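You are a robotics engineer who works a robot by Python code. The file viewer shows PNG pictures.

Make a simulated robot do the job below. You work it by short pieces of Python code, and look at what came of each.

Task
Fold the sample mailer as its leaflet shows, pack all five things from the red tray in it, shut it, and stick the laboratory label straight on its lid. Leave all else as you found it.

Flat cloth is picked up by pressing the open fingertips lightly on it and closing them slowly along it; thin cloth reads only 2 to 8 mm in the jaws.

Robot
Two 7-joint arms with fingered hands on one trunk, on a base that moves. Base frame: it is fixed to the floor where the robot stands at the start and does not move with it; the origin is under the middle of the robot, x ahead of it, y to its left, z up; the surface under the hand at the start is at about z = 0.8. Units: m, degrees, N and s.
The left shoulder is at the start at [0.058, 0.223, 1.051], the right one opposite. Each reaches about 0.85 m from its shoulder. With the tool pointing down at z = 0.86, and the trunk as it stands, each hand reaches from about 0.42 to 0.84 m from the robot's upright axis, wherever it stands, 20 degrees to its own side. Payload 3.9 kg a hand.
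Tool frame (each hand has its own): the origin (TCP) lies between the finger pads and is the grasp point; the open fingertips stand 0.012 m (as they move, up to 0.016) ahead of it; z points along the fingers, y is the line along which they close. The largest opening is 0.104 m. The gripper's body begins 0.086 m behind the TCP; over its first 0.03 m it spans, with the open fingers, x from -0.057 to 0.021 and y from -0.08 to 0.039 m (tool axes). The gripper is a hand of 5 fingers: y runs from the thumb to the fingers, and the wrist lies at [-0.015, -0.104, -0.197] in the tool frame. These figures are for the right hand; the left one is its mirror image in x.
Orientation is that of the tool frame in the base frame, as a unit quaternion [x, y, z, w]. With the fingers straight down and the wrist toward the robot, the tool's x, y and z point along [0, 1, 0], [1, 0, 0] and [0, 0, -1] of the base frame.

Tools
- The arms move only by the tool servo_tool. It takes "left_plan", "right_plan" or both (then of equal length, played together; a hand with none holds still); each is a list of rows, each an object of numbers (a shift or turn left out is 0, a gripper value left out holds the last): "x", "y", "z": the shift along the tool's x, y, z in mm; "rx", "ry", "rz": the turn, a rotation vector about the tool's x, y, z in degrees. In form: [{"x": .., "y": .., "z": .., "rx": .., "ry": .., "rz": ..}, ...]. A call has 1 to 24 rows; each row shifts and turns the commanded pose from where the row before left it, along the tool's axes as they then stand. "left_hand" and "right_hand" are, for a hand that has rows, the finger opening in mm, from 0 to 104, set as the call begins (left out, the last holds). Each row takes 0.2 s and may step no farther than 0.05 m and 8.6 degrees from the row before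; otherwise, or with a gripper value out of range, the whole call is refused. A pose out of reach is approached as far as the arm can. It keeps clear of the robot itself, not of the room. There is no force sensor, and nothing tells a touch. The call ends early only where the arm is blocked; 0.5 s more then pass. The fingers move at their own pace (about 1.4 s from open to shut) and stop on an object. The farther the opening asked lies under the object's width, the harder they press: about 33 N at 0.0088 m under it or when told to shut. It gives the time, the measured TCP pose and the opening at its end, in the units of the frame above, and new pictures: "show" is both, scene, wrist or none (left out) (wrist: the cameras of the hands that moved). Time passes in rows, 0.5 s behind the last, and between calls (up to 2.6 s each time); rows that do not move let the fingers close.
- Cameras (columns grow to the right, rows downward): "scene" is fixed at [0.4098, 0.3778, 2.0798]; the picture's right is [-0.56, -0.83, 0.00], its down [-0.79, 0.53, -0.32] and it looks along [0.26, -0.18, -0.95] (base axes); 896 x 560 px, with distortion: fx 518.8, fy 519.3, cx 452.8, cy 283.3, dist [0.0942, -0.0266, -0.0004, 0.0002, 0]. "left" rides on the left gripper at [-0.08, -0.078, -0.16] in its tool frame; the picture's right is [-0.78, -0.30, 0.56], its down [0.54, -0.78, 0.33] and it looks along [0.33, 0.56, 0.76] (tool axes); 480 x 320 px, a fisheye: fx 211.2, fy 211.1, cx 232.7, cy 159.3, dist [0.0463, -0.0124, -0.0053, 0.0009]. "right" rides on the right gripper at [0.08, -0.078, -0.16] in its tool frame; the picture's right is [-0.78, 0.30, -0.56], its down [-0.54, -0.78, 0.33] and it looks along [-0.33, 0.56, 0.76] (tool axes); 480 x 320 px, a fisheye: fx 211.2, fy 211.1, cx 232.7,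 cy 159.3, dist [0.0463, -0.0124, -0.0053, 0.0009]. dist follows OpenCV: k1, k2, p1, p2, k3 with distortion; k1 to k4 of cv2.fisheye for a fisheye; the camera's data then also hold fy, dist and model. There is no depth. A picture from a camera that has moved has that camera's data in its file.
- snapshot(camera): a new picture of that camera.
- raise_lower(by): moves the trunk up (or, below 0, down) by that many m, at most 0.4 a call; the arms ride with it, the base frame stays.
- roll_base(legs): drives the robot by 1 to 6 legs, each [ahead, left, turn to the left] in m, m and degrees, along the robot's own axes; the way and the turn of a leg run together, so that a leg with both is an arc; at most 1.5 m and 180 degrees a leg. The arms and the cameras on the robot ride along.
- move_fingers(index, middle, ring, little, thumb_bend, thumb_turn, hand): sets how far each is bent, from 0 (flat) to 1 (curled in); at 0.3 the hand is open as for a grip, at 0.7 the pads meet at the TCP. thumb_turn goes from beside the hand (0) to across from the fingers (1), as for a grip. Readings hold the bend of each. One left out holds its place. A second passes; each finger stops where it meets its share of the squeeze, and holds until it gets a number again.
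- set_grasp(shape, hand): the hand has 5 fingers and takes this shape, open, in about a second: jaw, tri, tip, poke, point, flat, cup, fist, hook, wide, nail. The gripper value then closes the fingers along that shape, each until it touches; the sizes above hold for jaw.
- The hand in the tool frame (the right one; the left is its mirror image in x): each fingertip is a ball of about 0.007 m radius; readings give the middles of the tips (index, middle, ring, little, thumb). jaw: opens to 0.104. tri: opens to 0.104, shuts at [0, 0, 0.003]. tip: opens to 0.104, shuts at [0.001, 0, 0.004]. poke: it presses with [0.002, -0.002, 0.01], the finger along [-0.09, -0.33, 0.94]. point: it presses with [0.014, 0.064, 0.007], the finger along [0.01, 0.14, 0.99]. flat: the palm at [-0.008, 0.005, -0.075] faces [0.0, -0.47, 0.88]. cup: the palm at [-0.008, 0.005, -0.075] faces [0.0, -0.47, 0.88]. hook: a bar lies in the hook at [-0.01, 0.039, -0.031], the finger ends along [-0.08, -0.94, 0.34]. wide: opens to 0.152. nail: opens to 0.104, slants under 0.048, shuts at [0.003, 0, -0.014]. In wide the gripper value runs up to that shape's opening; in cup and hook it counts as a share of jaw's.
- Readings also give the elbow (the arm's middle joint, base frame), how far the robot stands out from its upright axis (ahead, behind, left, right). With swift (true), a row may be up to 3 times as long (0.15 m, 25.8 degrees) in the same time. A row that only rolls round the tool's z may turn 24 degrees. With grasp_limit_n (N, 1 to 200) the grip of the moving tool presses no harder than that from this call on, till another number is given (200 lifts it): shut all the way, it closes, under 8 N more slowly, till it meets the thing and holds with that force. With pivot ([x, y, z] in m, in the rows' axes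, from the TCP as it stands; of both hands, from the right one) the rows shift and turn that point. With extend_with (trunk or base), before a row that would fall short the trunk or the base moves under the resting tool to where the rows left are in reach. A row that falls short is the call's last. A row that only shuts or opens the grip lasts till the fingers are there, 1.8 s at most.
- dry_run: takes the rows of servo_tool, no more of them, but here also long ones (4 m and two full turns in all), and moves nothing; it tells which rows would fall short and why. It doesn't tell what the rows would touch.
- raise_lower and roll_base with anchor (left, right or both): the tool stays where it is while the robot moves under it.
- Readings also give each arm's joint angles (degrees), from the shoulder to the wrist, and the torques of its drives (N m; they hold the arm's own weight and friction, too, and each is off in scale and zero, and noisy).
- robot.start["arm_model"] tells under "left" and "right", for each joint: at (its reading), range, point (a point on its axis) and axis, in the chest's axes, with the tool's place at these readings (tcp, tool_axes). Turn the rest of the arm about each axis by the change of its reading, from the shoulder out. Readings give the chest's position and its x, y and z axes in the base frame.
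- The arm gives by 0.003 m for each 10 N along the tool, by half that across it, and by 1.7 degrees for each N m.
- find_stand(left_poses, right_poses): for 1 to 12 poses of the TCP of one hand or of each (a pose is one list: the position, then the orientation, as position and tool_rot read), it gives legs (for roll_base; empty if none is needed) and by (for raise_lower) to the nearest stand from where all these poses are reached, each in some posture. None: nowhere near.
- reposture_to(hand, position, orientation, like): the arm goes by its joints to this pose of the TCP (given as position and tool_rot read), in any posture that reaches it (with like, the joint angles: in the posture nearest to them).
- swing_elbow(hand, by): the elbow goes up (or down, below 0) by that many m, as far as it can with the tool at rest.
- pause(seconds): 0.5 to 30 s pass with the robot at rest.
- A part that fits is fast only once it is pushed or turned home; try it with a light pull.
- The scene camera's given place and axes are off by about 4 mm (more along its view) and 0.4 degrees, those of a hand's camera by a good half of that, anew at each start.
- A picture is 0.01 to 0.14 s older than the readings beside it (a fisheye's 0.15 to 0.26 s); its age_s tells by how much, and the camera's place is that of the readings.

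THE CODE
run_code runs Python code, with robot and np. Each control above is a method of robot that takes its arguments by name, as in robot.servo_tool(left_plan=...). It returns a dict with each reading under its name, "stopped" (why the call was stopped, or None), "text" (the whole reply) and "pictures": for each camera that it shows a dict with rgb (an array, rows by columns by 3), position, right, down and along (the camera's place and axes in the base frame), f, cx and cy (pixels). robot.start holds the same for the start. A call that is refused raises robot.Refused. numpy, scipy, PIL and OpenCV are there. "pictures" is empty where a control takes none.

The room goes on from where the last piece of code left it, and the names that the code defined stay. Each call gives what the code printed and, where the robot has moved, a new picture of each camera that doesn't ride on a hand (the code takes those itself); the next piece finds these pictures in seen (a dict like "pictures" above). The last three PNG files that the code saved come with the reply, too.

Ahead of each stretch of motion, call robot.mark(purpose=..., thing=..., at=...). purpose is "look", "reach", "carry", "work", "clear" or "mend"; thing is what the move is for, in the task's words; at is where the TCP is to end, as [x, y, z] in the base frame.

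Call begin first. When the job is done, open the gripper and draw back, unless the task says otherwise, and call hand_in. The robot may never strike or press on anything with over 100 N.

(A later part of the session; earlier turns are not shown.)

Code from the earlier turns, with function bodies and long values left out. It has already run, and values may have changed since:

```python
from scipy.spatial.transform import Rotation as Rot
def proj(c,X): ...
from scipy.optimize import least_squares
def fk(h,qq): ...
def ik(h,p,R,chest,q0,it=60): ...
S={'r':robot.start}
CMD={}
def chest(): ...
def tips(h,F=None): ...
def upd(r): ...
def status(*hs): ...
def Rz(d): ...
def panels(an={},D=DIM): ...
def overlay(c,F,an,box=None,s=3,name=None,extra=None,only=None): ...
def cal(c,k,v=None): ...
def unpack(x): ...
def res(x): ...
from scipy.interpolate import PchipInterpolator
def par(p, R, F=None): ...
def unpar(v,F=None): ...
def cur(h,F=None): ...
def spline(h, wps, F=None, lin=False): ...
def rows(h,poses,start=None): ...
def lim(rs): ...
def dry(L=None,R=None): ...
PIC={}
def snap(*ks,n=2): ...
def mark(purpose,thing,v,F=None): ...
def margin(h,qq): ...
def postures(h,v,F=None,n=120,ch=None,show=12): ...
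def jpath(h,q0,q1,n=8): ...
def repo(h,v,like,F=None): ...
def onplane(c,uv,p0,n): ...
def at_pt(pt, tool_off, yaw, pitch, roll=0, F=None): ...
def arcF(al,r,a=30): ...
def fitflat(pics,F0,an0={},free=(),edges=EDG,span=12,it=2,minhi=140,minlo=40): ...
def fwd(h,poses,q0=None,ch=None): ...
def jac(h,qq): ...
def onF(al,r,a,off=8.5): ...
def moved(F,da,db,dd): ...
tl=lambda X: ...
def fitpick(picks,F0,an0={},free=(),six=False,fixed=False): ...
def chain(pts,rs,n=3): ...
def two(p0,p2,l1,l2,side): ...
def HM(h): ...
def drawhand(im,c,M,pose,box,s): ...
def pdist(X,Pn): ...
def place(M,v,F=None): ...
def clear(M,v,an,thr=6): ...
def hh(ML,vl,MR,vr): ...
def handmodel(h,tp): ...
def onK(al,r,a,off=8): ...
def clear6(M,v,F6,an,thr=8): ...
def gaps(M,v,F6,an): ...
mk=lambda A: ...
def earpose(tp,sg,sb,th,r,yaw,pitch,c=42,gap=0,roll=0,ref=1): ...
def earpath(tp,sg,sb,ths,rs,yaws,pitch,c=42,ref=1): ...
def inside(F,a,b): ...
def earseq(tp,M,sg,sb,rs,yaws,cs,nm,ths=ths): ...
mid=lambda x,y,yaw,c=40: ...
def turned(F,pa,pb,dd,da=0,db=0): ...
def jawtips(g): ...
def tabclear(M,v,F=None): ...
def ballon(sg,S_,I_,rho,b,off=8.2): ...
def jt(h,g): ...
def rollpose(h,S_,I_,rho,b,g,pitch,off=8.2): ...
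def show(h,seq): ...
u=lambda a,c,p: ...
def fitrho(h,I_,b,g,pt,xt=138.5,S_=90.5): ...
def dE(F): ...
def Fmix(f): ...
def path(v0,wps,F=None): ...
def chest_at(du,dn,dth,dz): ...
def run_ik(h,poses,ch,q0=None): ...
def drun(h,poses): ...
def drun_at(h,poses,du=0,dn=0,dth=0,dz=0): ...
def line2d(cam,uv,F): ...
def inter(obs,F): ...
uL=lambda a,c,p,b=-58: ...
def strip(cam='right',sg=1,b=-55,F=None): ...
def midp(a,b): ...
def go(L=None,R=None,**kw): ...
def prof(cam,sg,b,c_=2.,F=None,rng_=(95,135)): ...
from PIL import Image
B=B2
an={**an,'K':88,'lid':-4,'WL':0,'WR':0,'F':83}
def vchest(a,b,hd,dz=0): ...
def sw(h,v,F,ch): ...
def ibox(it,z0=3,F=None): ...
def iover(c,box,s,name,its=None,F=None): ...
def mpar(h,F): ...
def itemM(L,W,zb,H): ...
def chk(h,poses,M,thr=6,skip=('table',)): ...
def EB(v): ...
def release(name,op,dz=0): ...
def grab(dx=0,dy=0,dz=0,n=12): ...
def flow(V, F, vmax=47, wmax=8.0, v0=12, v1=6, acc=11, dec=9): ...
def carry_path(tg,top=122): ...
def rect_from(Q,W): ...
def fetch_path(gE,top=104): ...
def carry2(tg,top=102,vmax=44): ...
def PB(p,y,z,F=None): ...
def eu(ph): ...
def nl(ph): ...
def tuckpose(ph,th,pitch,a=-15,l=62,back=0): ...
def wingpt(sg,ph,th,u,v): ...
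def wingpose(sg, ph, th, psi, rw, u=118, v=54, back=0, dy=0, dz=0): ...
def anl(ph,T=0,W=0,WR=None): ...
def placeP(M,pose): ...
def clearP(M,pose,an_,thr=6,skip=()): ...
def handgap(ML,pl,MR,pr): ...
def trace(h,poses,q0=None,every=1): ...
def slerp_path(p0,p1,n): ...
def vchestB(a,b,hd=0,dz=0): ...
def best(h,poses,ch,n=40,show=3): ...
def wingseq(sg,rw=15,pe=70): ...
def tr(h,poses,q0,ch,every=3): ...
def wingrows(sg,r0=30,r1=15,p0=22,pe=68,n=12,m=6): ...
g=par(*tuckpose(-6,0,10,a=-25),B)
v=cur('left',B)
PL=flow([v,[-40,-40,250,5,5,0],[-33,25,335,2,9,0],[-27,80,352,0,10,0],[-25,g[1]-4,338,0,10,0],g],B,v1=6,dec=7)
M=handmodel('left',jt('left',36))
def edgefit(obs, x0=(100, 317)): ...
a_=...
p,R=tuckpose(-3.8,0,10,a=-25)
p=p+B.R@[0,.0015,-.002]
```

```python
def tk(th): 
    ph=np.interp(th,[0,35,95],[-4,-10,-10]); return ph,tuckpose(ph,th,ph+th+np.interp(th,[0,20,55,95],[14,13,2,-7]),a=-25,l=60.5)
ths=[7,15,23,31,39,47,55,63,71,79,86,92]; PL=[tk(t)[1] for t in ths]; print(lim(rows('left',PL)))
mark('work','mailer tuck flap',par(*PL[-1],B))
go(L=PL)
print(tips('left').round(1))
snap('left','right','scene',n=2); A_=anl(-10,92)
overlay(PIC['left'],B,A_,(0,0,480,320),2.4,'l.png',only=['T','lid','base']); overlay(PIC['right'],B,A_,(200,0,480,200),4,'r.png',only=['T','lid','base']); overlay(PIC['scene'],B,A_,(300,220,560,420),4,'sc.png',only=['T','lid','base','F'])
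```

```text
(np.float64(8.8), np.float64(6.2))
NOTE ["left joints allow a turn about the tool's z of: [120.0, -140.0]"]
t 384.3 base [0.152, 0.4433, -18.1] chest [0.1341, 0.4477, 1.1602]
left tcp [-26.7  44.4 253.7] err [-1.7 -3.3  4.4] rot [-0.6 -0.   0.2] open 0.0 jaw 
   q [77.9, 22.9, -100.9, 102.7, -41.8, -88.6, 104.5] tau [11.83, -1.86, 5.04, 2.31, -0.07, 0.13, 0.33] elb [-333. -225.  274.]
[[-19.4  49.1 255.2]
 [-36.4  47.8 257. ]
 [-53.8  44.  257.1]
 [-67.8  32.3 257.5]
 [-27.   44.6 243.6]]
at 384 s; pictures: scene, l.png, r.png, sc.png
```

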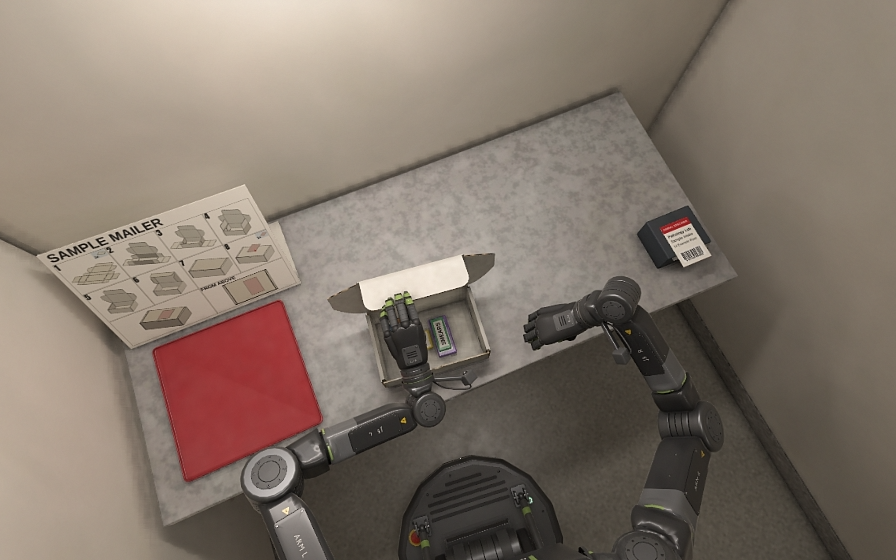

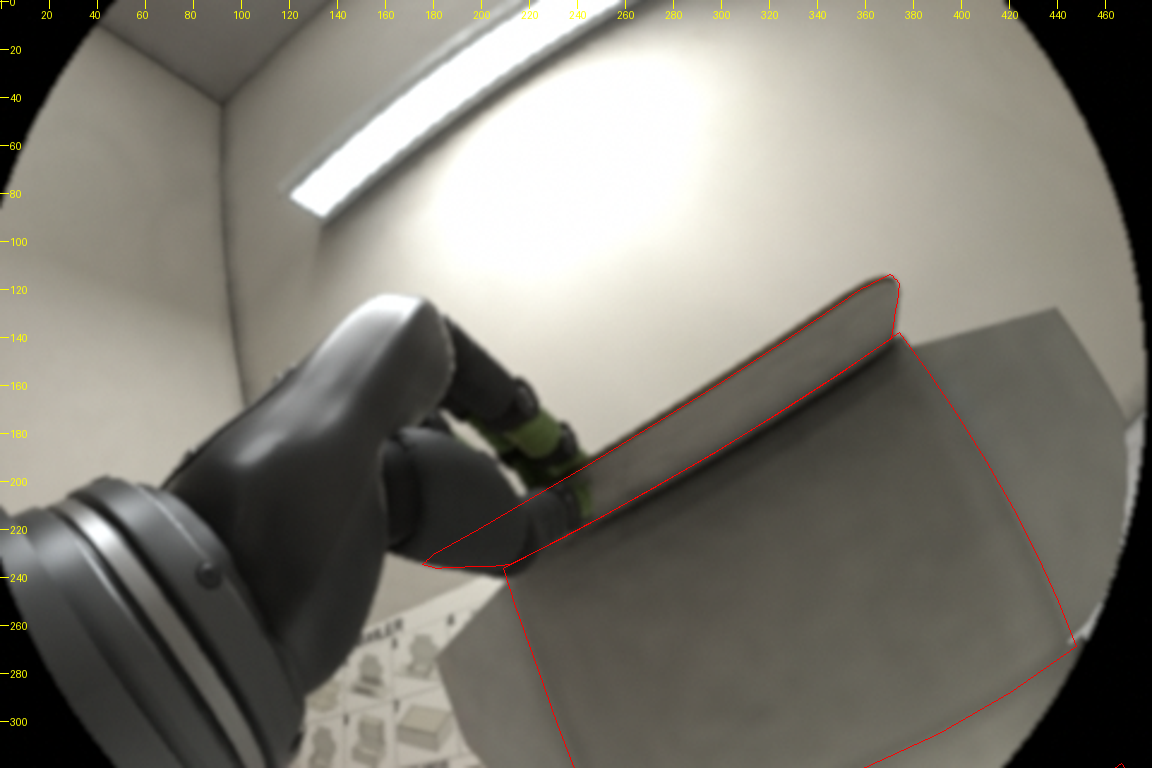

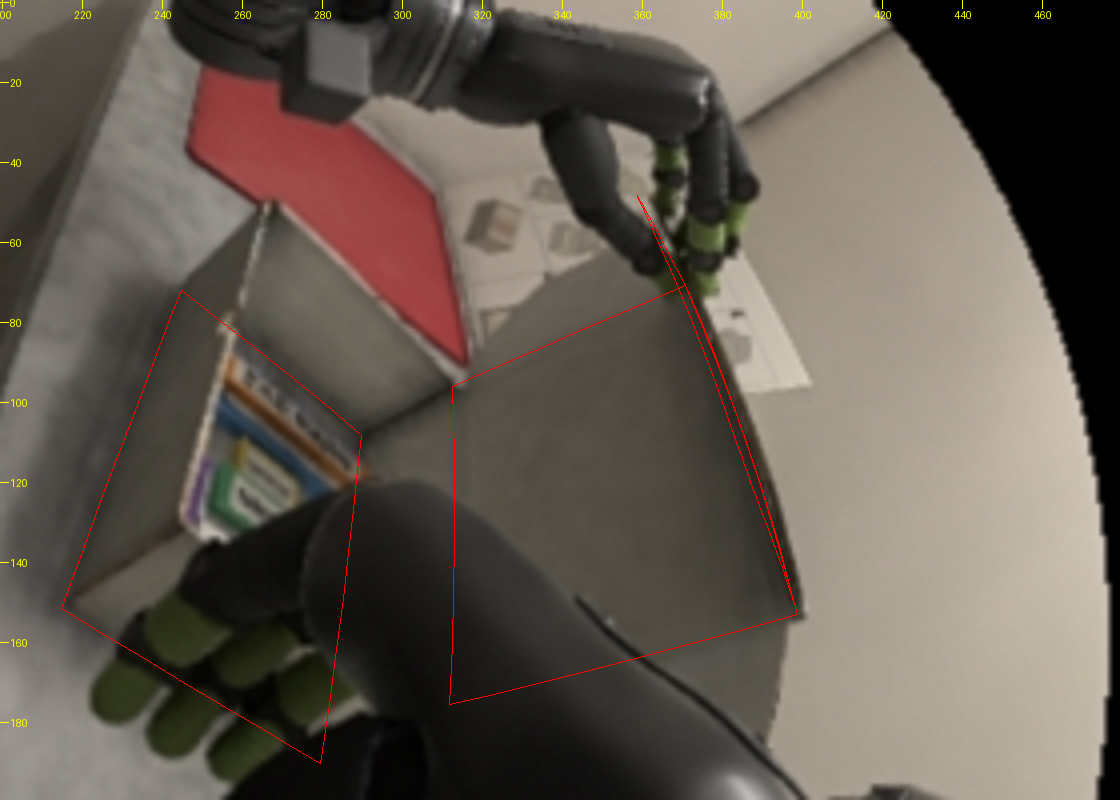

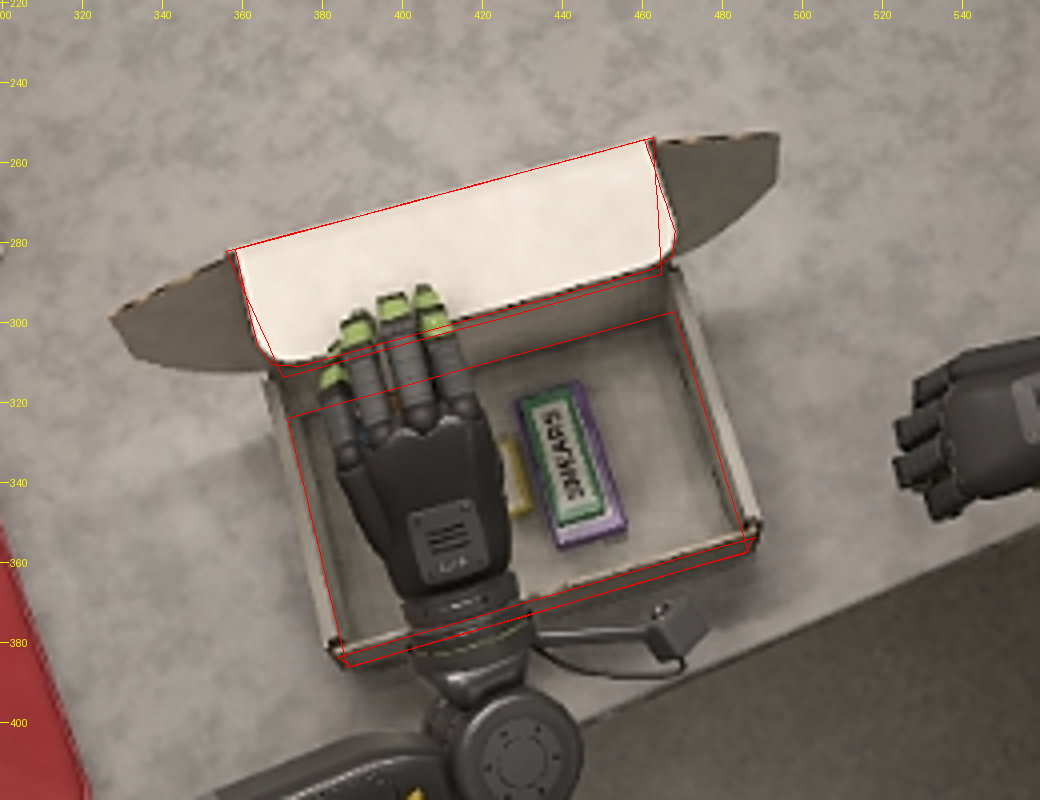

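```python
PL=[tuckpose(ph,th,pi,a=-25,l=60.5) for ph,th,pi in ((-9,85,70),(-7,76,64),(-5.5,67,58),(-4.5,60,54))]
mark('clear','mailer tuck flap',par(*PL[-1],B))
go(L=PL)
def wpose(sg,ph,th,psi,rw=15,**k): return wingpose(sg,ph,th,psi,rw,u=118,v=54,**k)
preR=wpose(1,-4.5,0,22,back=75); qR=np.array(S['r']['right_joint angles'])
for like in ([62,53,-68,95,23,-15,128],[50,45,-45,95,50,-20,100],[45,42,-35,95,70,-25,75]):
    qq,e,el,wr=ik('right',*preR,chest(),like); print(qq.round(),e,(B.l(el)*1000).round())
    cp,cR=chest(); M=handmodel('right',jt('right',36)); out=[]
    for s in np.linspace(0,1,9):
        P_,R_,pts,axs=fk('right',qR+(qq-qR)*s); pose=(cp+cR@P_,cR@R_); out.append(((B.l(pose[0])*1000).round().tolist(),clearP(M,pose,anl(-4,55),25)))
    print(out)
    tr('right',slerp_path(preR,wingrows(1,15)[0],3)+wingrows(1,15),qq,chest(),every=4)
```

```text
NOTE ["left joints allow a turn about the tool's z of: [100.0, -90.0]"]
t 385.6 base [0.152, 0.4433, -18.1] chest [0.1357, 0.4469, 1.1592]
left tcp [-25.9  42.  279.5] err [-0.9 -1.   1.3] rot [0.1 0.  0.2] open 0.0 jaw 
   q [84.8, 25.1, -89.3, 111.1, -8.8, -85.5, 89.9] tau [14.67, -0.86, 7.23, 2.4, -0.95, -0.25, 0.2] elb [-344. -223.  314.]
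[ 79.  65. -89.  95.  39.  -1. 125.] 6.50599187181101e-05 [ 515. -371.  319.]
[([257.0, -103.0, 136.0], []), ([198.0, -106.0, 167.0], []), ([152.0, -110.0, 206.0], []), ([123.0, -105.0, 247.0], []), ([112.0, -83.0, 282.0], []), ([120.0, -46.0, 302.0], []), ([145.0, -1.0, 300.0], []), ([187.0, 40.0, 271.0], []), ([240.0, 64.0, 220.0], [])]
  0 0 [ 73.  62. -82.  94.  38.  -4. 124.] dq 7 m 48 elb [ 504. -357.  301.]
  4 0 [ 58.  52. -63.  96.  26. -17. 126.] dq 11 m 46 elb [ 474. -341.  243.]
  8 0 [ 44.  45. -47. 109.   3. -45. 138.] dq 7 m 34 elb [ 446. -351.  183.]
  12 0 [ 42.  32. -48. 114. -14. -70. 142.] dq 6 m 30 elb [ 388. -333.  144.]
  16 0 [ 41.  22. -52. 114. -28. -87. 144.] dq 3 m 28 elb [ 334. -321.  121.]
  20 0 [ 32.  26. -57. 120. -36. -89. 149.] dq 2 m 23 elb [ 352. -367.   96.]
  21 0 [ 29.  26. -58. 120. -39. -88. 152.] dq 2 m 20 elb [ 356. -379.   92.]
  min margin 20
[ 60.  63. -64.  95.  82. -10.  74.] 0.00011200294549511864 [ 510. -379.  275.]
[([257.0, -103.0, 136.0], []), ([190.0, -111.0, 181.0], []), ([145.0, -113.0, 244.0], []), ([130.0, -98.0, 310.0], []), ([140.0, -61.0, 358.0], []), ([168.0, -9.0, 373.0], []), ([200.0, 41.0, 348.0], []), ([227.0, 69.0, 291.0], []), ([240.0, 64.0, 220.0], [])]
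  0 0 [ 59.  59. -62.  94.  69. -11.  85.] dq 14 m 50 elb [ 498. -365.  261.]
  4 0 [ 47.  47. -45.  96.  40. -23. 102.] dq 14 m 48 elb [ 456. -349.  199.]
  8 0 [ 34.  35. -30. 109.   8. -46. 118.] dq 7 m 35 elb [ 403. -366.  129.]
  12 0 [ 31.  20. -31. 114. -17. -66. 125.] dq 6 m 30 elb [ 329. -362.   89.]
  16 0 [ 29.  10. -36. 114. -36. -78. 129.] dq 3 m 30 elb [ 272. -364.   73.]
  20 0 [ 18.  14. -40. 120. -44. -77. 135.] dq 3 m 24 elb [ 292. -426.   50.]
  21 0 [ 15.  15. -41. 120. -46. -75. 138.] dq 3 m 24 elb [ 297. -441.   47.]
  min margin 24
[ 41.  54. -34.  95.  78. -24.  65.] 1.4934651876390012e-05 [ 485. -386.  208.]
[([257.0, -103.0, 136.0], []), ([188.0, -101.0, 187.0], []), ([150.0, -94.0, 260.0], []), ([148.0, -70.0, 332.0], []), ([176.0, -27.0, 380.0], []), ([216.0, 24.0, 387.0], []), ([248.0, 67.0, 350.0], []), ([257.0, 84.0, 286.0], []), ([240.0, 64.0, 220.0], [])]
  0 0 [ 42.  51. -35.  94.  71. -24.  70.] dq 7 m 50 elb [ 472. -373.  199.]
  4 0 [ 40.  41. -32.  96.  47. -29.  87.] dq 14 m 48 elb [ 431. -355.  162.]
  8 0 [ 29.  27. -21. 109.  11. -47. 105.] dq 8 m 35 elb [ 366. -374.   99.]
  12 0 [ 26.  11. -22. 114. -19. -62. 113.] dq 7 m 30 elb [ 280. -379.   66.]
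  16 0 [ 23.   1. -27. 114. -40. -70. 119.] dq 3 m 24 elb [ 220. -392.   56.]
  20 0 [ 10.   4. -31. 120. -47. -67. 125.] dq 3 m 24 elb [ 238. -463.   34.]
  21 0 [  8.   5. -31. 120. -50. -65. 128.] dq 3 m 24 elb [ 243. -479.   32.]
  min margin 23
at 386 s; pictures: scene
```

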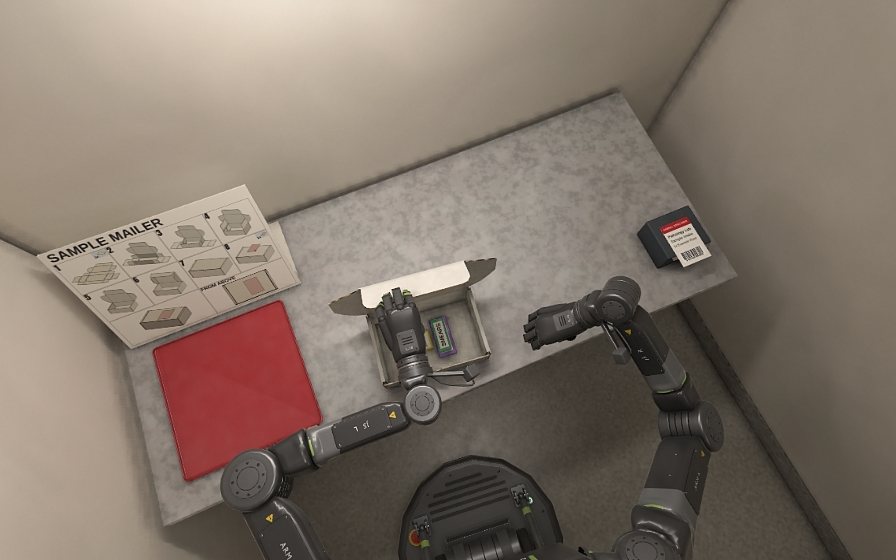

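```python
from scipy.spatial.transform import RotationSpline
def flowP(Ps,vmax=44,wmax=8.0,v0=10,v1=6,acc=10,dec=8,n=None):
    P=np.array([p[0] for p in Ps])*1000; Rs=Rot.from_matrix([p[1] for p in Ps])
    d=np.maximum(np.linalg.norm(np.diff(P,axis=0),axis=1),np.degrees((Rs[:-1].inv()*Rs[1:]).magnitude())*3); T=np.r_[0,np.cumsum(d)]
    Q=Rs.as_quat()
    for i in range(1,len(Q)):
        if Q[i]@Q[i-1]<0: Q[i]*=-1
    u=np.linspace(0,T[-1],800); X=PchipInterpolator(T,P)(u); qi=PchipInterpolator(T,Q); Rr=Rot.from_quat(qi(u))
    ds=np.maximum(np.linalg.norm(np.diff(X,axis=0),axis=1),np.degrees((Rr[:-1].inv()*Rr[1:]).magnitude())*vmax/wmax); s=np.r_[0,np.cumsum(ds)]; sm=(s[1:]+s[:-1])/2
    sp=np.minimum(vmax,np.minimum(np.sqrt((v0/2)**2+2*acc*sm),np.sqrt((v1/2)**2+2*dec*(s[-1]-sm))))
    t=np.r_[0,np.cumsum(ds/sp)]; n=n or int(np.ceil(t[-1])); uu=np.interp(np.linspace(0,t[-1],n+1)[1:],t,u)
    return [(x/1000,r) for x,r in zip(PchipInterpolator(T,P)(uu),Rot.from_quat(qi(uu)).as_matrix())]
def shifted(pose,d): return (pose[0]+B.R@np.array(d)/1000,pose[1])
def backed(pose,d): return (pose[0]-pose[1][:,2]*d/1000,pose[1])
gR=wpose(1,-4.5,0,22); gL=wpose(-1,-4.5,0,22); print(par(*gR,B).round(),par(*gL,B).round())
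cp,cR=chest()
for qm in ([55,48,-40,92,-70,45,140],[50,48,-35,92,-75,30,135]):
    P_,R_,_,_=fk('right',np.array(qm,float)); mid=(B.w([.255,-.02,.19]),cR@R_); print(par(*mid,B).round())
    PR=flowP([CMD['right'],mid,backed(gR,45),gR]); print(len(PR)); tr('right',PR,qR,chest(),every=2)
c0=CMD['left']; midL=(B.w([-.15,-.03,.285]),midp(c0,gL)[1])
PL=flowP([c0,backed(c0,36),midL,shifted(backed(gL,52),[0,-8,0]),backed(gL,25),gL]); print(len(PL)); tr('left',PL,np.array(S['r']['left_joint angles']),chest(),every=3)
M=handmodel('left',jt('left',44)); print([(i,clearP(M,p,anl(-4.5,57),8)) for i,p in enumerate(PL) if clearP(M,p,anl(-4.5,57),8)])
```

```text
[173.  91. 201. -22.   0.  75.] [-173.   91.  201.   22.   -0.  -75.]
[255. -20. 190.  59.  39.   4.]
23
  0 0 [ 45.  45. -21.  96. -89.  98. 128.] dq 1 m 17 elb [ 453. -351.  194.]
  2 0 [ 42.  45. -16.  94. -86.  93. 127.] dq 3 m 22 elb [ 455. -359.  187.]
  4 0 [ 38.  44.  -9.  92. -82.  85. 126.] dq 4 m 30 elb [ 452. -370.  173.]
  6 0 [ 34.  41.  -2.  90. -79.  76. 128.] dq 4 m 39 elb [ 439. -377.  154.]
  8 0 [ 31.  37.   1.  90. -80.  67. 136.] dq 5 m 36 elb [ 423. -382.  135.]
  10 0 [ 29.  35.   2.  92. -83.  59. 149.] dq 7 m 23 elb [ 414. -387.  124.]
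  12 0 [ 27.  34.   1.  93. -87.  52. 166.] dq 9 m 6 elb [ 409. -392.  117.]
  14 0 [ 41.  61. -40.  95. -54.  17. 171.] dq 20 m 1 elb [ 505. -404.  230.]
  16 0 [ 60.  66. -68.  97. -32.   4. 171.] dq 12 m 1 elb [ 516. -389.  281.]
  18 0 [ 75.  64. -86.  97. -13.  -3. 171.] dq 9 m 1 elb [ 512. -368.  308.]
  20 0 [ 79.  58. -90.  92.  -7.  -6. 171.] dq 3 m 1 elb [ 491. -335.  309.]
  22 0 [ 78.  55. -90.  92.  -8.  -8. 171.] dq 1 m 1 elb [ 481. -323.  303.]
  min margin 1
[255. -20. 190.  46.  49.  -5.]
25
  0 0 [ 44.  46. -21.  96. -89.  97. 127.] dq 1 m 18 elb [ 454. -352.  193.]
  2 0 [ 40.  47. -15.  98. -87.  91. 126.] dq 4 m 24 elb [ 461. -370.  185.]
  4 0 [ 31.  47.  -6. 101. -85.  80. 124.] dq 6 m 35 elb [ 462. -398.  166.]
  6 0 [ 23.  43.   2. 102. -83.  69. 123.] dq 5 m 42 elb [ 449. -419.  139.]
  8 0 [ 19.  37.   8. 103. -84.  59. 125.] dq 5 m 41 elb [ 423. -430.  111.]
  10 0 [ 18.  31.   8. 103. -88.  50. 134.] dq 6 m 38 elb [ 399. -431.   93.]
  12 0 [ 18.  30.   7. 103. -94.  44. 152.] dq 9 m 20 elb [ 390. -427.   89.]
  14 0 [  20.   24.   10.  103. -105.   48.  171.] dq 9 m 1 elb [ 361. -413.   78.]
  16 0 [  36.   -8.   38.  102. -130.   81.  170.] dq 13 m 2 elb [ 189. -333.   91.]
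  18 0 [  51.  -21.   57.  101. -150.   93.  171.] dq 10 m 1 elb [ 122. -284.  156.]
  20 23 [  65.  -22.   73.   92. -163.   97.  171.] dq 7 m 1 elb [ 120. -247.  214.]
  22 38 [  65.  -22.   74.   83. -163.   91.  171.] dq 4 m 1 elb [ 120. -245.  218.]
  24 44 [  65.  -22.   72.   80. -163.   88.  171.] dq 1 m 1 elb [ 120. -245.  217.]
  min margin 1
17
  0 0 [ 85.  25. -89. 112.  -8. -87.  90.] dq 1 m 28 elb [-340. -221.  316.]
  3 0 [ 83.  36. -83. 125.  -3. -86.  94.] dq 7 m 19 elb [-398. -252.  313.]
  6 0 [ 77.  57. -74. 132.   9. -66. 110.] dq 8 m 12 elb [-484. -336.  307.]
  9 0 [ 70.  68. -70. 124.  18. -38. 122.] dq 10 m 20 elb [-516. -392.  307.]
  12 0 [ 70.  65. -78. 100.  35.  -8. 124.] dq 10 m 44 elb [-508. -378.  301.]
  15 0 [ 69.  55. -76.  91.  35.  -8. 123.] dq 2 m 49 elb [-478. -337.  277.]
  16 0 [ 68.  54. -75.  91.  34.  -8. 123.] dq 1 m 49 elb [-474. -334.  273.]
  min margin 12
[]
at 386 s; pictures: none, as the robot has not moved
```

```python
def designed(qT,poseT,n=16,w5=1.0,w6=1.0):
    out=[]; qq=qR.copy(); p0=CMD['right'][0]; cp,cR=chest()
    for s in np.arange(1,n+1)/n:
        qd=qR+(qT-qR)*np.array([s,s,s,s,s**w5,s**w6,s**2]); p=p0+(poseT[0]-p0)*s
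        so=least_squares(lambda x:np.r_[(cp+cR@fk('right',np.r_[x,qd[4:]])[0]-p)*1000,0.05*(x-qd[:4])],qd[:4]); qq=np.r_[so.x,qd[4:]]
        out.append((p,cR@fk('right',qq)[1]))
    return out
preR=backed(gR,50)
for like in ([75,60,-85,95,15,-5,150],):
    qT=ik('right',*preR,chest(),like)[0]; print(qT.round())
    for w5,w6 in ((1,1),(0.8,1.2),(1.3,0.8)):
        D=designed(qT,preR,w5=w5,w6=w6); PR=flowP([CMD['right']]+D[1::2]+[gR]); print(w5,w6,len(PR)); tr('right',PR,qR,chest(),every=3)
```

```text
[ 77.  62. -87.  94.  14.  -3. 149.]
1 1 22
  0 0 [ 45.  45. -21.  95. -89.  98. 128.] dq 2 m 17 elb [ 452. -349.  194.]
  3 0 [ 44.  43. -16.  88. -84.  93. 130.] dq 3 m 22 elb [ 444. -348.  184.]
  6 0 [ 40.  40.  -9.  83. -79.  83. 140.] dq 4 m 32 elb [ 433. -355.  165.]
  9 0 [ 35.  37.  -5.  83. -79.  71. 154.] dq 5 m 18 elb [ 421. -365.  144.]
  12 0 [ 34.  46. -18.  87. -70.  46. 171.] dq 16 m 1 elb [ 455. -385.  166.]
  15 0 [ 61.  62. -67.  91. -30.  11. 171.] dq 13 m 1 elb [ 507. -374.  272.]
  18 0 [ 79.  60. -91.  93.  -7.  -4. 171.] dq 4 m 1 elb [ 500. -347.  314.]
  21 0 [ 78.  55. -90.  92.  -7.  -8. 171.] dq 1 m 1 elb [ 481. -323.  303.]
  min margin 1
0.8 1.2 22
  0 0 [ 45.  45. -22.  95. -88.  99. 128.] dq 2 m 16 elb [ 451. -348.  194.]
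  3 0 [ 46.  42. -18.  84. -81.  99. 129.] dq 5 m 16 elb [ 440. -339.  188.]
  6 0 [ 43.  39. -12.  74. -74.  92. 136.] dq 3 m 23 elb [ 427. -339.  173.]
  9 0 [ 38.  37.  -7.  75. -72.  78. 150.] dq 5 m 22 elb [ 419. -353.  152.]
  12 0 [ 33.  35.  -4.  82. -77.  61. 170.] dq 8 m 2 elb [ 412. -370.  134.]
  15 0 [ 56.  61. -61.  89. -31.  16. 171.] dq 16 m 1 elb [ 503. -376.  259.]
  18 0 [ 79.  60. -91.  93.  -7.  -4. 171.] dq 5 m 1 elb [ 500. -347.  315.]
  21 0 [ 78.  55. -90.  92.  -7.  -8. 171.] dq 1 m 1 elb [ 481. -323.  303.]
  min margin 1
1.3 0.8 22
  0 0 [ 45.  45. -21.  97. -90.  97. 128.] dq 1 m 18 elb [ 454. -351.  194.]
  3 0 [ 40.  45. -14.  97. -90.  86. 131.] dq 4 m 29 elb [ 453. -365.  179.]
  6 0 [ 35.  41.  -7.  93. -87.  76. 140.] dq 4 m 32 elb [ 438. -371.  157.]
  9 0 [ 32.  37.  -3.  91. -87.  66. 155.] dq 6 m 17 elb [ 420. -376.  136.]
  12 0 [  35.    9.   23.   91. -114.   81.  170.] dq 25 m 2 elb [ 287. -336.   93.]
  15 0 [  53.  -17.   56.   93. -149.   96.  171.] dq 9 m 1 elb [ 144. -272.  161.]
  18 32 [  66.  -22.   75.   87. -163.   93.  171.] dq 4 m 1 elb [ 120. -244.  219.]
  21 44 [  65.  -22.   72.   80. -163.   88.  171.] dq 1 m 1 elb [ 120. -245.  217.]
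  min margin 1
at 386 s; pictures: none, as the robot has not moved
```

```python
mark('reach','mailer left lid wing',par(*gL,B))
PL=[CMD['left']]+flowP([c0,backed(c0,36),midL,shifted(backed(gL,52),[0,-8,0]),backed(gL,25),gL])
go(L=PL,lh=44)
preR=backed(gR,55); qq,e,el,wr=ik('right',*preR,chest(),[72,60,-80,94,25,-6,137]); print(qq.round())
cp,cR=chest(); M=handmodel('right',jt('right',36)); qR=np.array(S['r']['right_joint angles']); out=[]
for s in np.linspace(0,1,13):
    P_,R_,pts,axs=fk('right',qR+(qq-qR)*s); pose=(cp+cR@P_,cR@R_); out.append(((B.l(pose[0])*1000).round().tolist(),clearP(M,pose,anl(-4,55),30)))
print(out)
print(tips('left').round(1))
snap('left','right','scene',n=2); A_=anl(-4.5,57)
overlay(PIC['left'],B,A_,(60,0,480,320),2.6,'l.png',only=['T','lid','WL','SL','IL']); overlay(PIC['right'],B,A_,(200,0,480,200),4,'r.png',only=['T','lid','base','WL']); overlay(PIC['scene'],B,A_,(300,220,560,420),4,'sc.png',only=['T','lid','base','F','WL','WR'])
```

```text
NOTE ["left joints allow a turn about the tool's z of: [100.0, -140.0]"]
t 391.6 base [0.1519, 0.4433, -18.1] chest [0.1363, 0.4491, 1.1586]
left tcp [-174.4   91.3  202.7] err [-1.5  0.3  1.7] rot [ 0.1 -0.1  0.1] open 0.0443 jaw 
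   q [67.9, 54.1, -75.1, 91.4, 34.8, -8.8, 122.3] tau [13.0, 1.56, 7.88, 3.29, -0.17, 0.66, 0.13] elb [-476. -336.  273.]
[ 76.  63. -86.  94.  27.  -3. 136.]
[([256.0, -104.0, 136.0], []), ([216.0, -103.0, 154.0], []), ([180.0, -104.0, 175.0], []), ([151.0, -104.0, 199.0], []), ([129.0, -100.0, 224.0], []), ([114.0, -91.0, 247.0], []), ([107.0, -75.0, 268.0], []), ([108.0, -54.0, 282.0], []), ([116.0, -27.0, 289.0], [('f1', 'T', 26), ('f2', 'T', 16), ('f3', 'T', 23)]), ([133.0, 2.0, 286.0], [('f0', 'T', 20), ('f1', 'T', 15), ('f2', 'T', 18)]), ([156.0, 31.0, 272.0], []), ([187.0, 55.0, 248.0], [('f1', 'WR', 23), ('f2', 'WR', 12), ('f3', 'WR', 22)]), ([222.0, 71.0, 215.0], [('f0', 'WR', 30)])]
[[-181.5  120.5  207.6]
 [-184.7  118.3  191.2]
 [-192.6  116.1  175.5]
 [-207.7  111.   164.2]
 [-160.4   64.3  201.5]]
at 392 s; pictures: scene, l.png, r.png, sc.png
```

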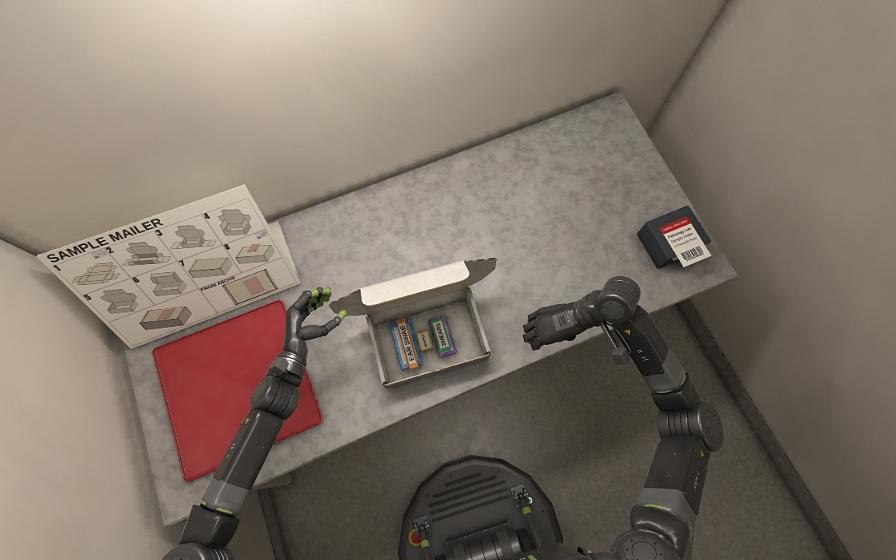

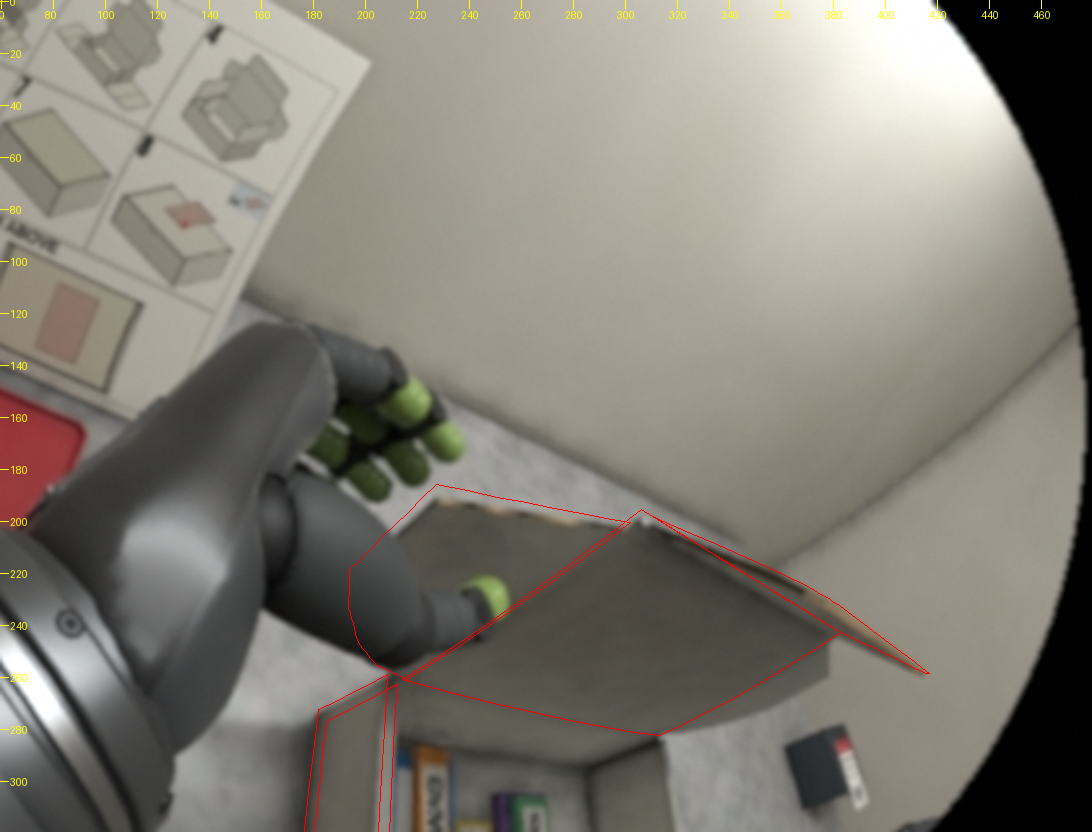

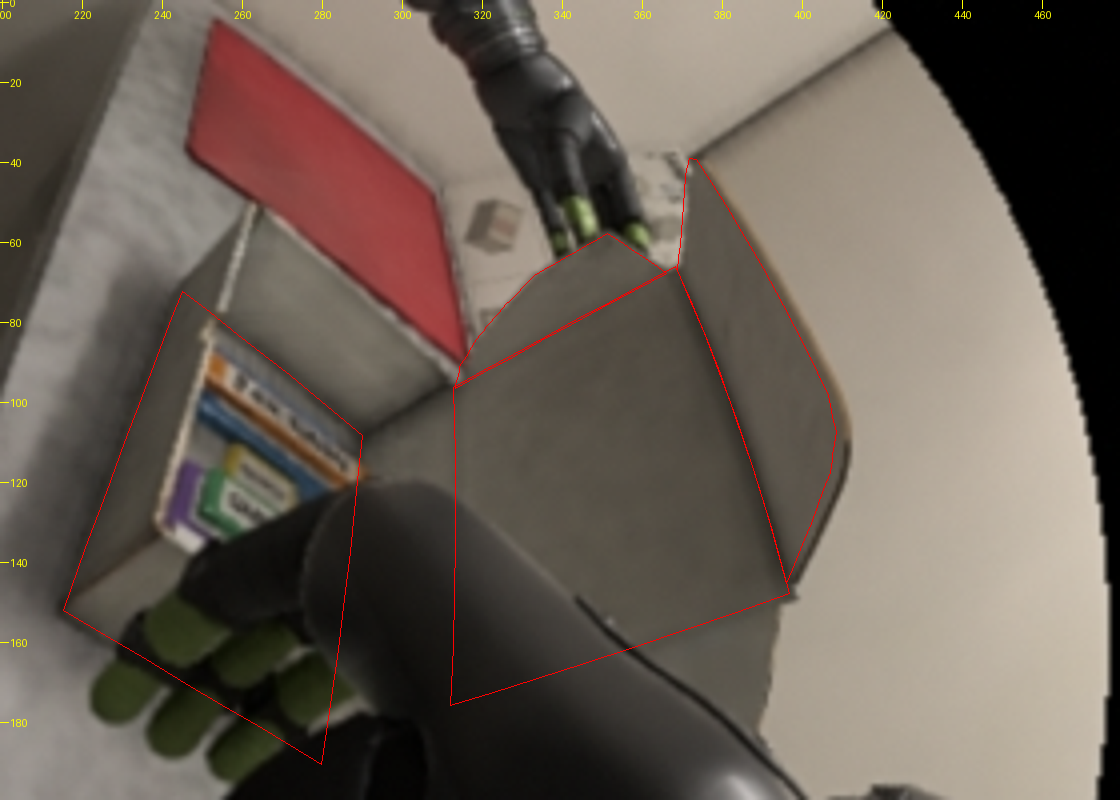

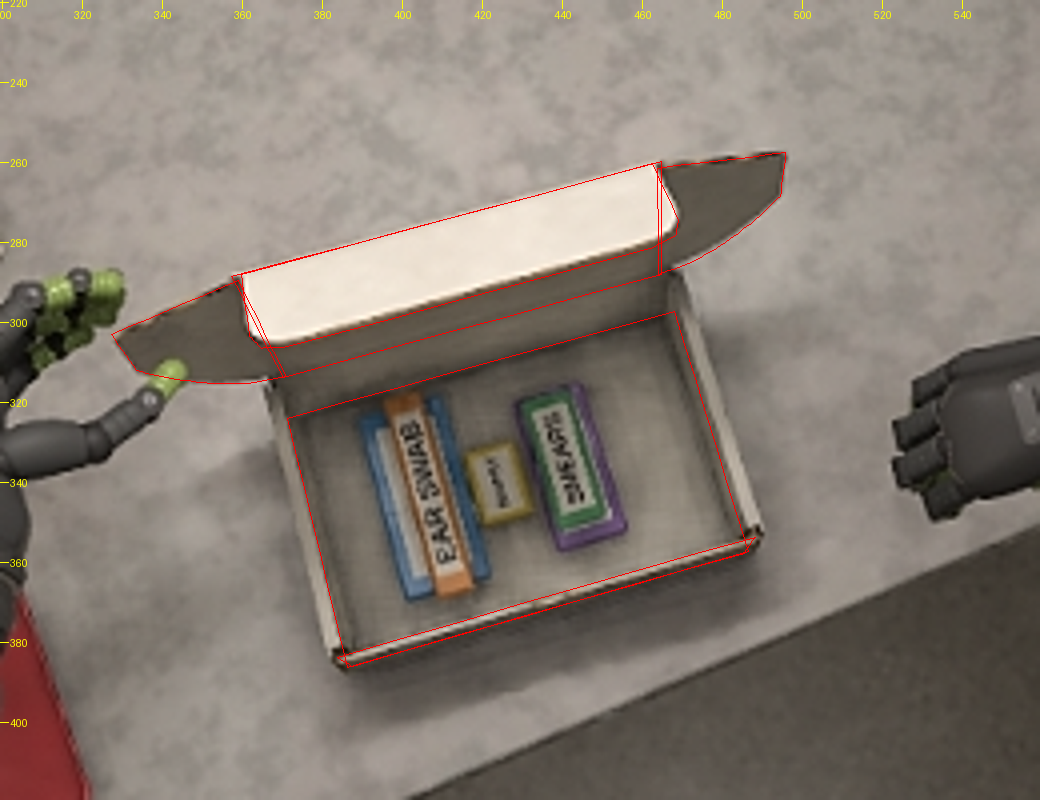

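```python
for d,psi in (([45,-45,0],22),([60,-30,-10],22),([50,-50,-10],35)):
    w_=wpose(1,-4.5,0,psi); pre=shifted(backed(w_,55),d)
    for like in ([72,62,-80,100,15,-10,140],):
        qq,e,el,wr=ik('right',*pre,chest(),like); out=[]
        for s in np.linspace(0,1,13):
            P_,R_,pts,axs=fk('right',qR+(qq-qR)*s); pose=(cp+cR@P_,cR@R_); out+=clearP(M,pose,anl(-4,55),60)
        print(d,psi,qq.round(),min(out,key=lambda x:x[2]) if out else None)
        PR=flowP([pre,backed(gR,35),gR]); tr('right',PR+wingrows(1,15),qq,chest(),every=5)
```

```text
[45, -45, 0] 22 [ 75.  73. -87. 100.  20.   2. 143.] ('f2', 'T', 54)
  0 0 [ 75.  71. -87. 100.  20.   1. 143.] dq 1 m 29 elb [ 528. -404.  320.]
  5 0 [ 72.  55. -82.  92.  18.  -7. 142.] dq 2 m 30 elb [ 482. -332.  288.]
  10 0 [ 59.  53. -65. 103.   6. -29. 147.] dq 7 m 25 elb [ 474. -342.  244.]
  15 0 [ 53.  43. -62. 114.  -9. -66. 154.] dq 7 m 18 elb [ 432. -322.  201.]
  20 0 [ 52.  29. -65. 114. -20. -92. 156.] dq 3 m 16 elb [ 364. -292.  169.]
  25 0 [ 42.  32. -72. 120. -31. -96. 162.] dq 2 m 10 elb [ 380. -336.  136.]
  min margin 10
[60, -30, -10] 22 [ 76.  71. -89.  95.  19.   6. 144.] ('f2', 'WR', 51)
  0 0 [ 76.  70. -89.  95.  19.   5. 144.] dq 1 m 28 elb [ 525. -397.  319.]
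  5 0 [ 72.  56. -82.  92.  17.  -7. 143.] dq 2 m 29 elb [ 482. -332.  288.]
  10 0 [ 59.  53. -66. 103.   6. -29. 148.] dq 7 m 24 elb [ 474. -342.  245.]
  15 0 [ 53.  43. -62. 114.  -9. -66. 154.] dq 7 m 18 elb [ 432. -321.  202.]
  20 0 [ 52.  29. -65. 114. -20. -92. 156.] dq 3 m 16 elb [ 364. -292.  170.]
  25 0 [ 42.  32. -72. 120. -31. -96. 163.] dq 2 m 9 elb [ 381. -335.  137.]
  min margin 9
[50, -50, -10] 35 [ 45.  73. -56. 113.   1. -21. 156.] ('f1', 'T', 59)
  0 0 [ 48.  72. -58. 111.   4. -18. 153.] dq 3 m 19 elb [ 529. -430.  280.]
  5 0 [ 71.  55. -80.  92.  21.  -7. 138.] dq 2 m 34 elb [ 482. -333.  285.]
  10 0 [ 56.  52. -62. 103.   8. -30. 144.] dq 7 m 28 elb [ 472. -344.  236.]
  15 0 [ 50.  41. -58. 114.  -9. -66. 151.] dq 7 m 21 elb [ 427. -326.  190.]
  20 0 [ 50.  27. -62. 114. -22. -91. 153.] dq 3 m 19 elb [ 358. -298.  158.]
  25 0 [ 39.  31. -69. 120. -33. -94. 160.] dq 2 m 12 elb [ 376. -345.  126.]
  min margin 12
at 392 s; pictures: none, as the robot has not moved
```

```python
pre=shifted(backed(wpose(1,-4.5,0,35),55),[50,-50,-10])
qq,e,el,wr=ik('right',*pre,chest(),[34,66,-40,113,20,-24,132]); out=[]
for s in np.linspace(0,1,13):
    P_,R_,pts,axs=fk('right',qR+(qq-qR)*s); out+=clearP(M,(cp+cR@P_,cR@R_),anl(-4,55),80)
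print(qq.round(),min(out,key=lambda x:x[2])); assert min(x[2] for x in out)>40
mark('reach','mailer right lid wing',par(*gR,B))
upd(robot.reposture_to(hand='right',position=[float(x) for x in pre[0]],orientation=[float(x) for x in Rot.from_matrix(pre[1]).as_quat()],like=[float(x) for x in qq])); CMD['right']=pre; status('right')
PR=flowP([pre,backed(gR,35),gR]); M=handmodel('right',jt('right',44)); print([(i,clearP(M,p,anl(-4.5,55),8)) for i,p in enumerate(PR) if clearP(M,p,anl(-4.5,55),8)])
go(R=PR,rh=44,grasp_limit_n=20)
print(tips('right').round(1))
snap('left','right','scene',n=2); A_=anl(-4.5,55)
overlay(PIC['right'],B,A_,(0,60,420,320),2.6,'r.png',only=['T','lid','WR','SR','IR']); overlay(PIC['scene'],B,A_,(300,220,560,420),4,'sc.png',only=['T','lid','base','F','WL','WR'])
```

```text
[ 30.  68. -36. 113.  16. -22. 135.] ('f2', 'T', 74)
t 395.0 base [0.1519, 0.4433, -18.1] chest [0.136, 0.4492, 1.1598]
right tcp [267.3  10.6 204.1] err [ 1.2  0.6 -1.1] rot [-0.   0.1  0.1] open 0.0361 jaw 
   q [28.2, 67.0, -34.1, 113.0, 17.6, -22.1, 133.3] tau [11.42, 9.02, 8.21, 2.91, -0.34, 0.59, 0.03] elb [ 523. -449.  239.]
[]
NOTE ["right joints allow a turn about the tool's z of: [140.0, -110.0]"]
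t 397.7 base [0.1519, 0.4433, -18.1] chest [0.1358, 0.4479, 1.1596]
right tcp [172.9  91.7 201.2] err [-0.1  0.6  0.2] rot [-0.  -0.2 -0.1] open 0.0432 jaw 
   q [61.3, 53.0, -66.0, 92.2, 43.5, -12.0, 109.3] tau [15.54, 4.24, 9.01, 2.22, -0.23, 0.85, 0.13] elb [ 475. -333.  254.]
[[178.8 121.3 206.6]
 [182.9 118.7 190. ]
 [191.1 116.1 175. ]
 [205.7 112.9 162.7]
 [159.4  64.8 200.3]]
at 398 s; pictures: scene, r.png, sc.png
```

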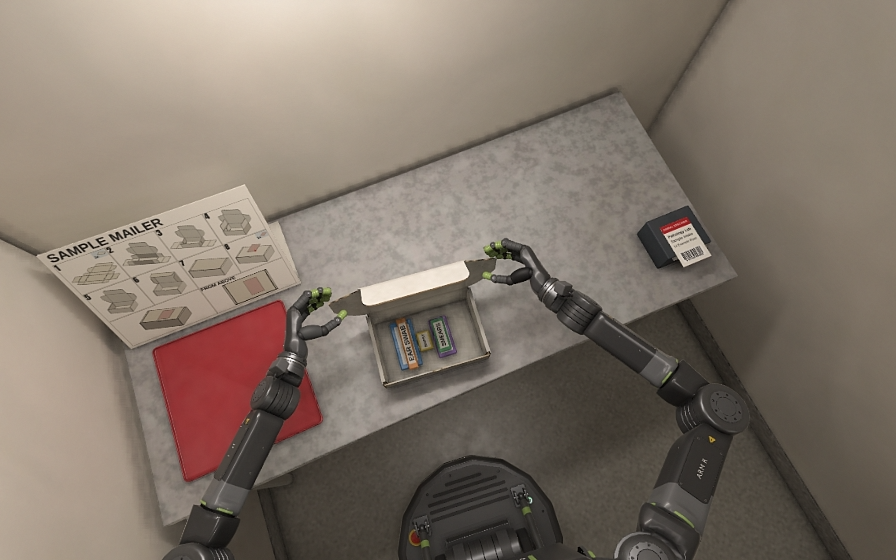

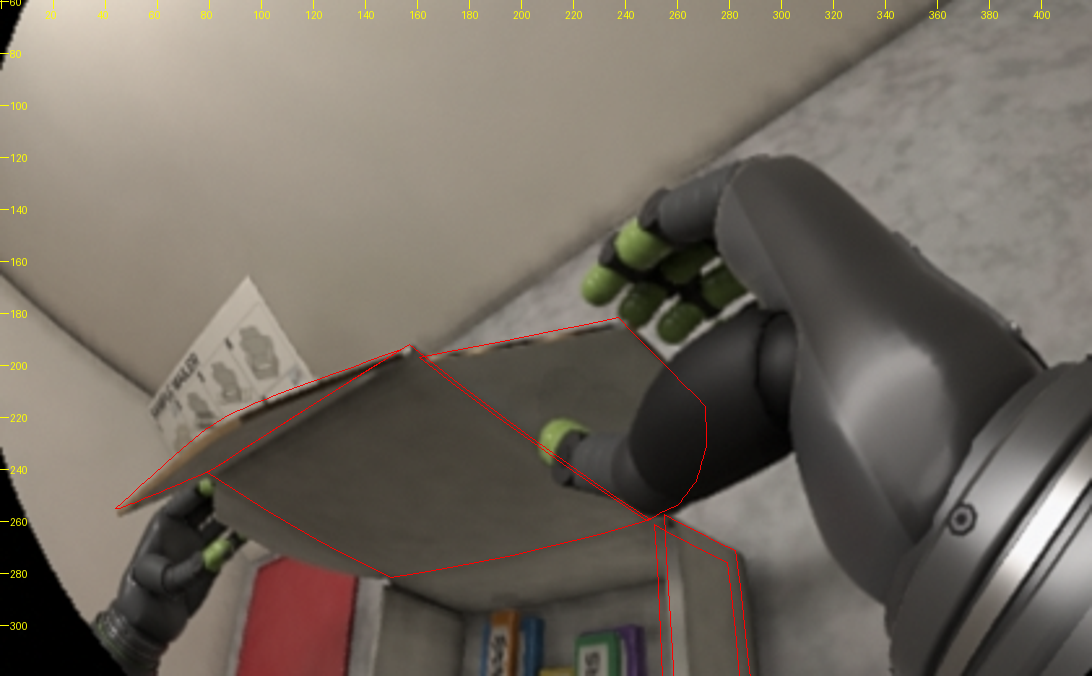

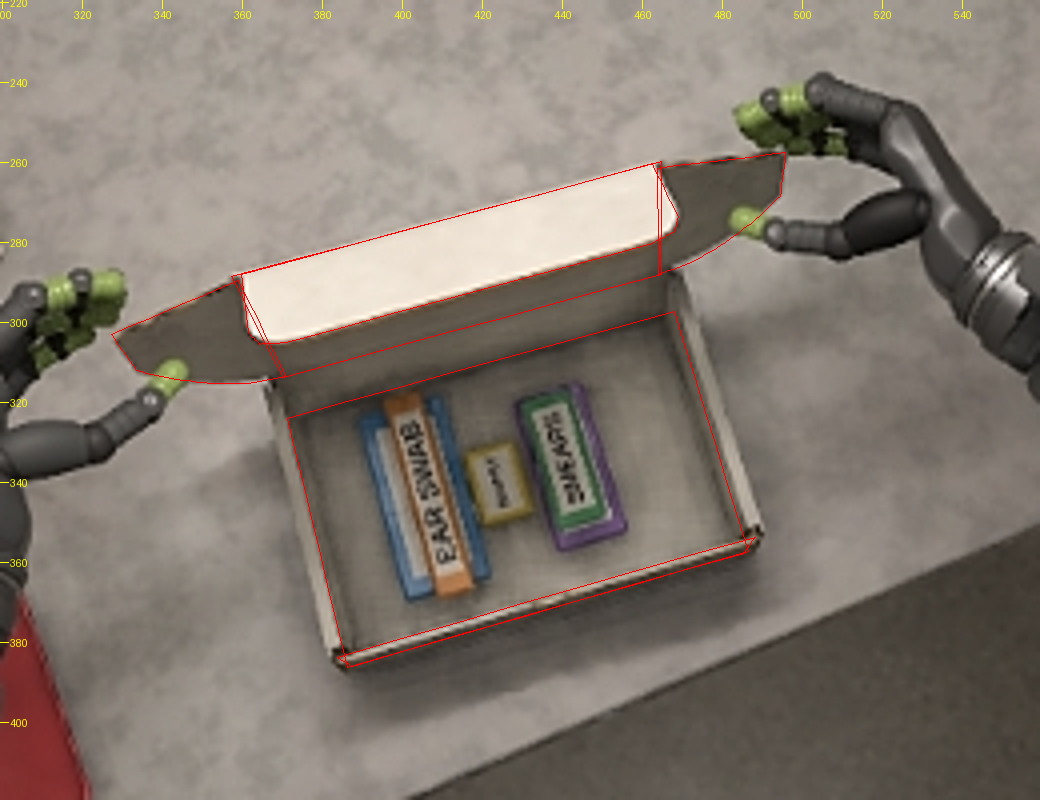

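```python
mark('work','mailer lid wings',par(*gL,B))
go(L=[shifted(gL,[1.5,-2,-1.5])]*4,R=[shifted(gR,[0,-1.2,0])]*4,lh=0,rh=0,grasp_limit_n=18)
print(tips('left').round(1)); print(tips('right').round(1))
snap('left','right','scene',n=2); A_=anl(-6,55,8)
a=overlay(PIC['left'],B,A_,(140,120,400,320),3,only=['T','lid','WL']); b=overlay(PIC['right'],B,A_,(70,120,330,320),3,only=['T','lid','WR']); Image.fromarray(np.hstack([np.array(a),np.array(b)])).save('lr.png')
overlay(PIC['scene'],B,A_,(300,220,560,420),4,'sc.png',only=['T','lid','base','F','WL','WR'])
```

```text
NOTE ["left joints allow a turn about the tool's z of: [100.0, -140.0]", "right joints allow a turn about the tool's z of: [140.0, -110.0]"]
t 399.0 base [0.1519, 0.4433, -18.1] chest [0.1358, 0.4478, 1.1596]
left tcp [-173.4   89.2  200.5] err [-2.   0.2  1. ] rot [ 0.1 -0.1  0.1] open 0.0105 jaw 
   q [66.7, 54.1, -73.8, 92.0, 34.0, -9.2, 122.4] tau [13.81, 2.37, 7.95, 3.0, -0.13, 0.69, 0.1] elb [-476. -336.  272.]
right tcp [172.6  90.2 200.8] err [-0.3  0.3 -0.2] rot [-0.1 -0.3 -0.2] open 0.011 jaw 
   q [61.0, 53.0, -65.6, 92.4, 43.2, -12.2, 109.4] tau [16.32, 3.51, 8.62, 2.09, -0.11, 0.99, 0.07] elb [ 474. -338.  252.]
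[[-171.9  100.7  205.8]
 [-176.3   99.9  188.7]
 [-184.5   96.6  173.1]
 [-199.2   93.6  163.4]
 [-165.    76.6  199.6]]
[[169.7  99.7 207.1]
 [175.9 101.2 188.7]
 [184.7 101.  174.6]
 [199.7  95.6 162.6]
 [164.7  75.8 199.9]]
at 399 s; pictures: scene, lr.png, sc.png
```

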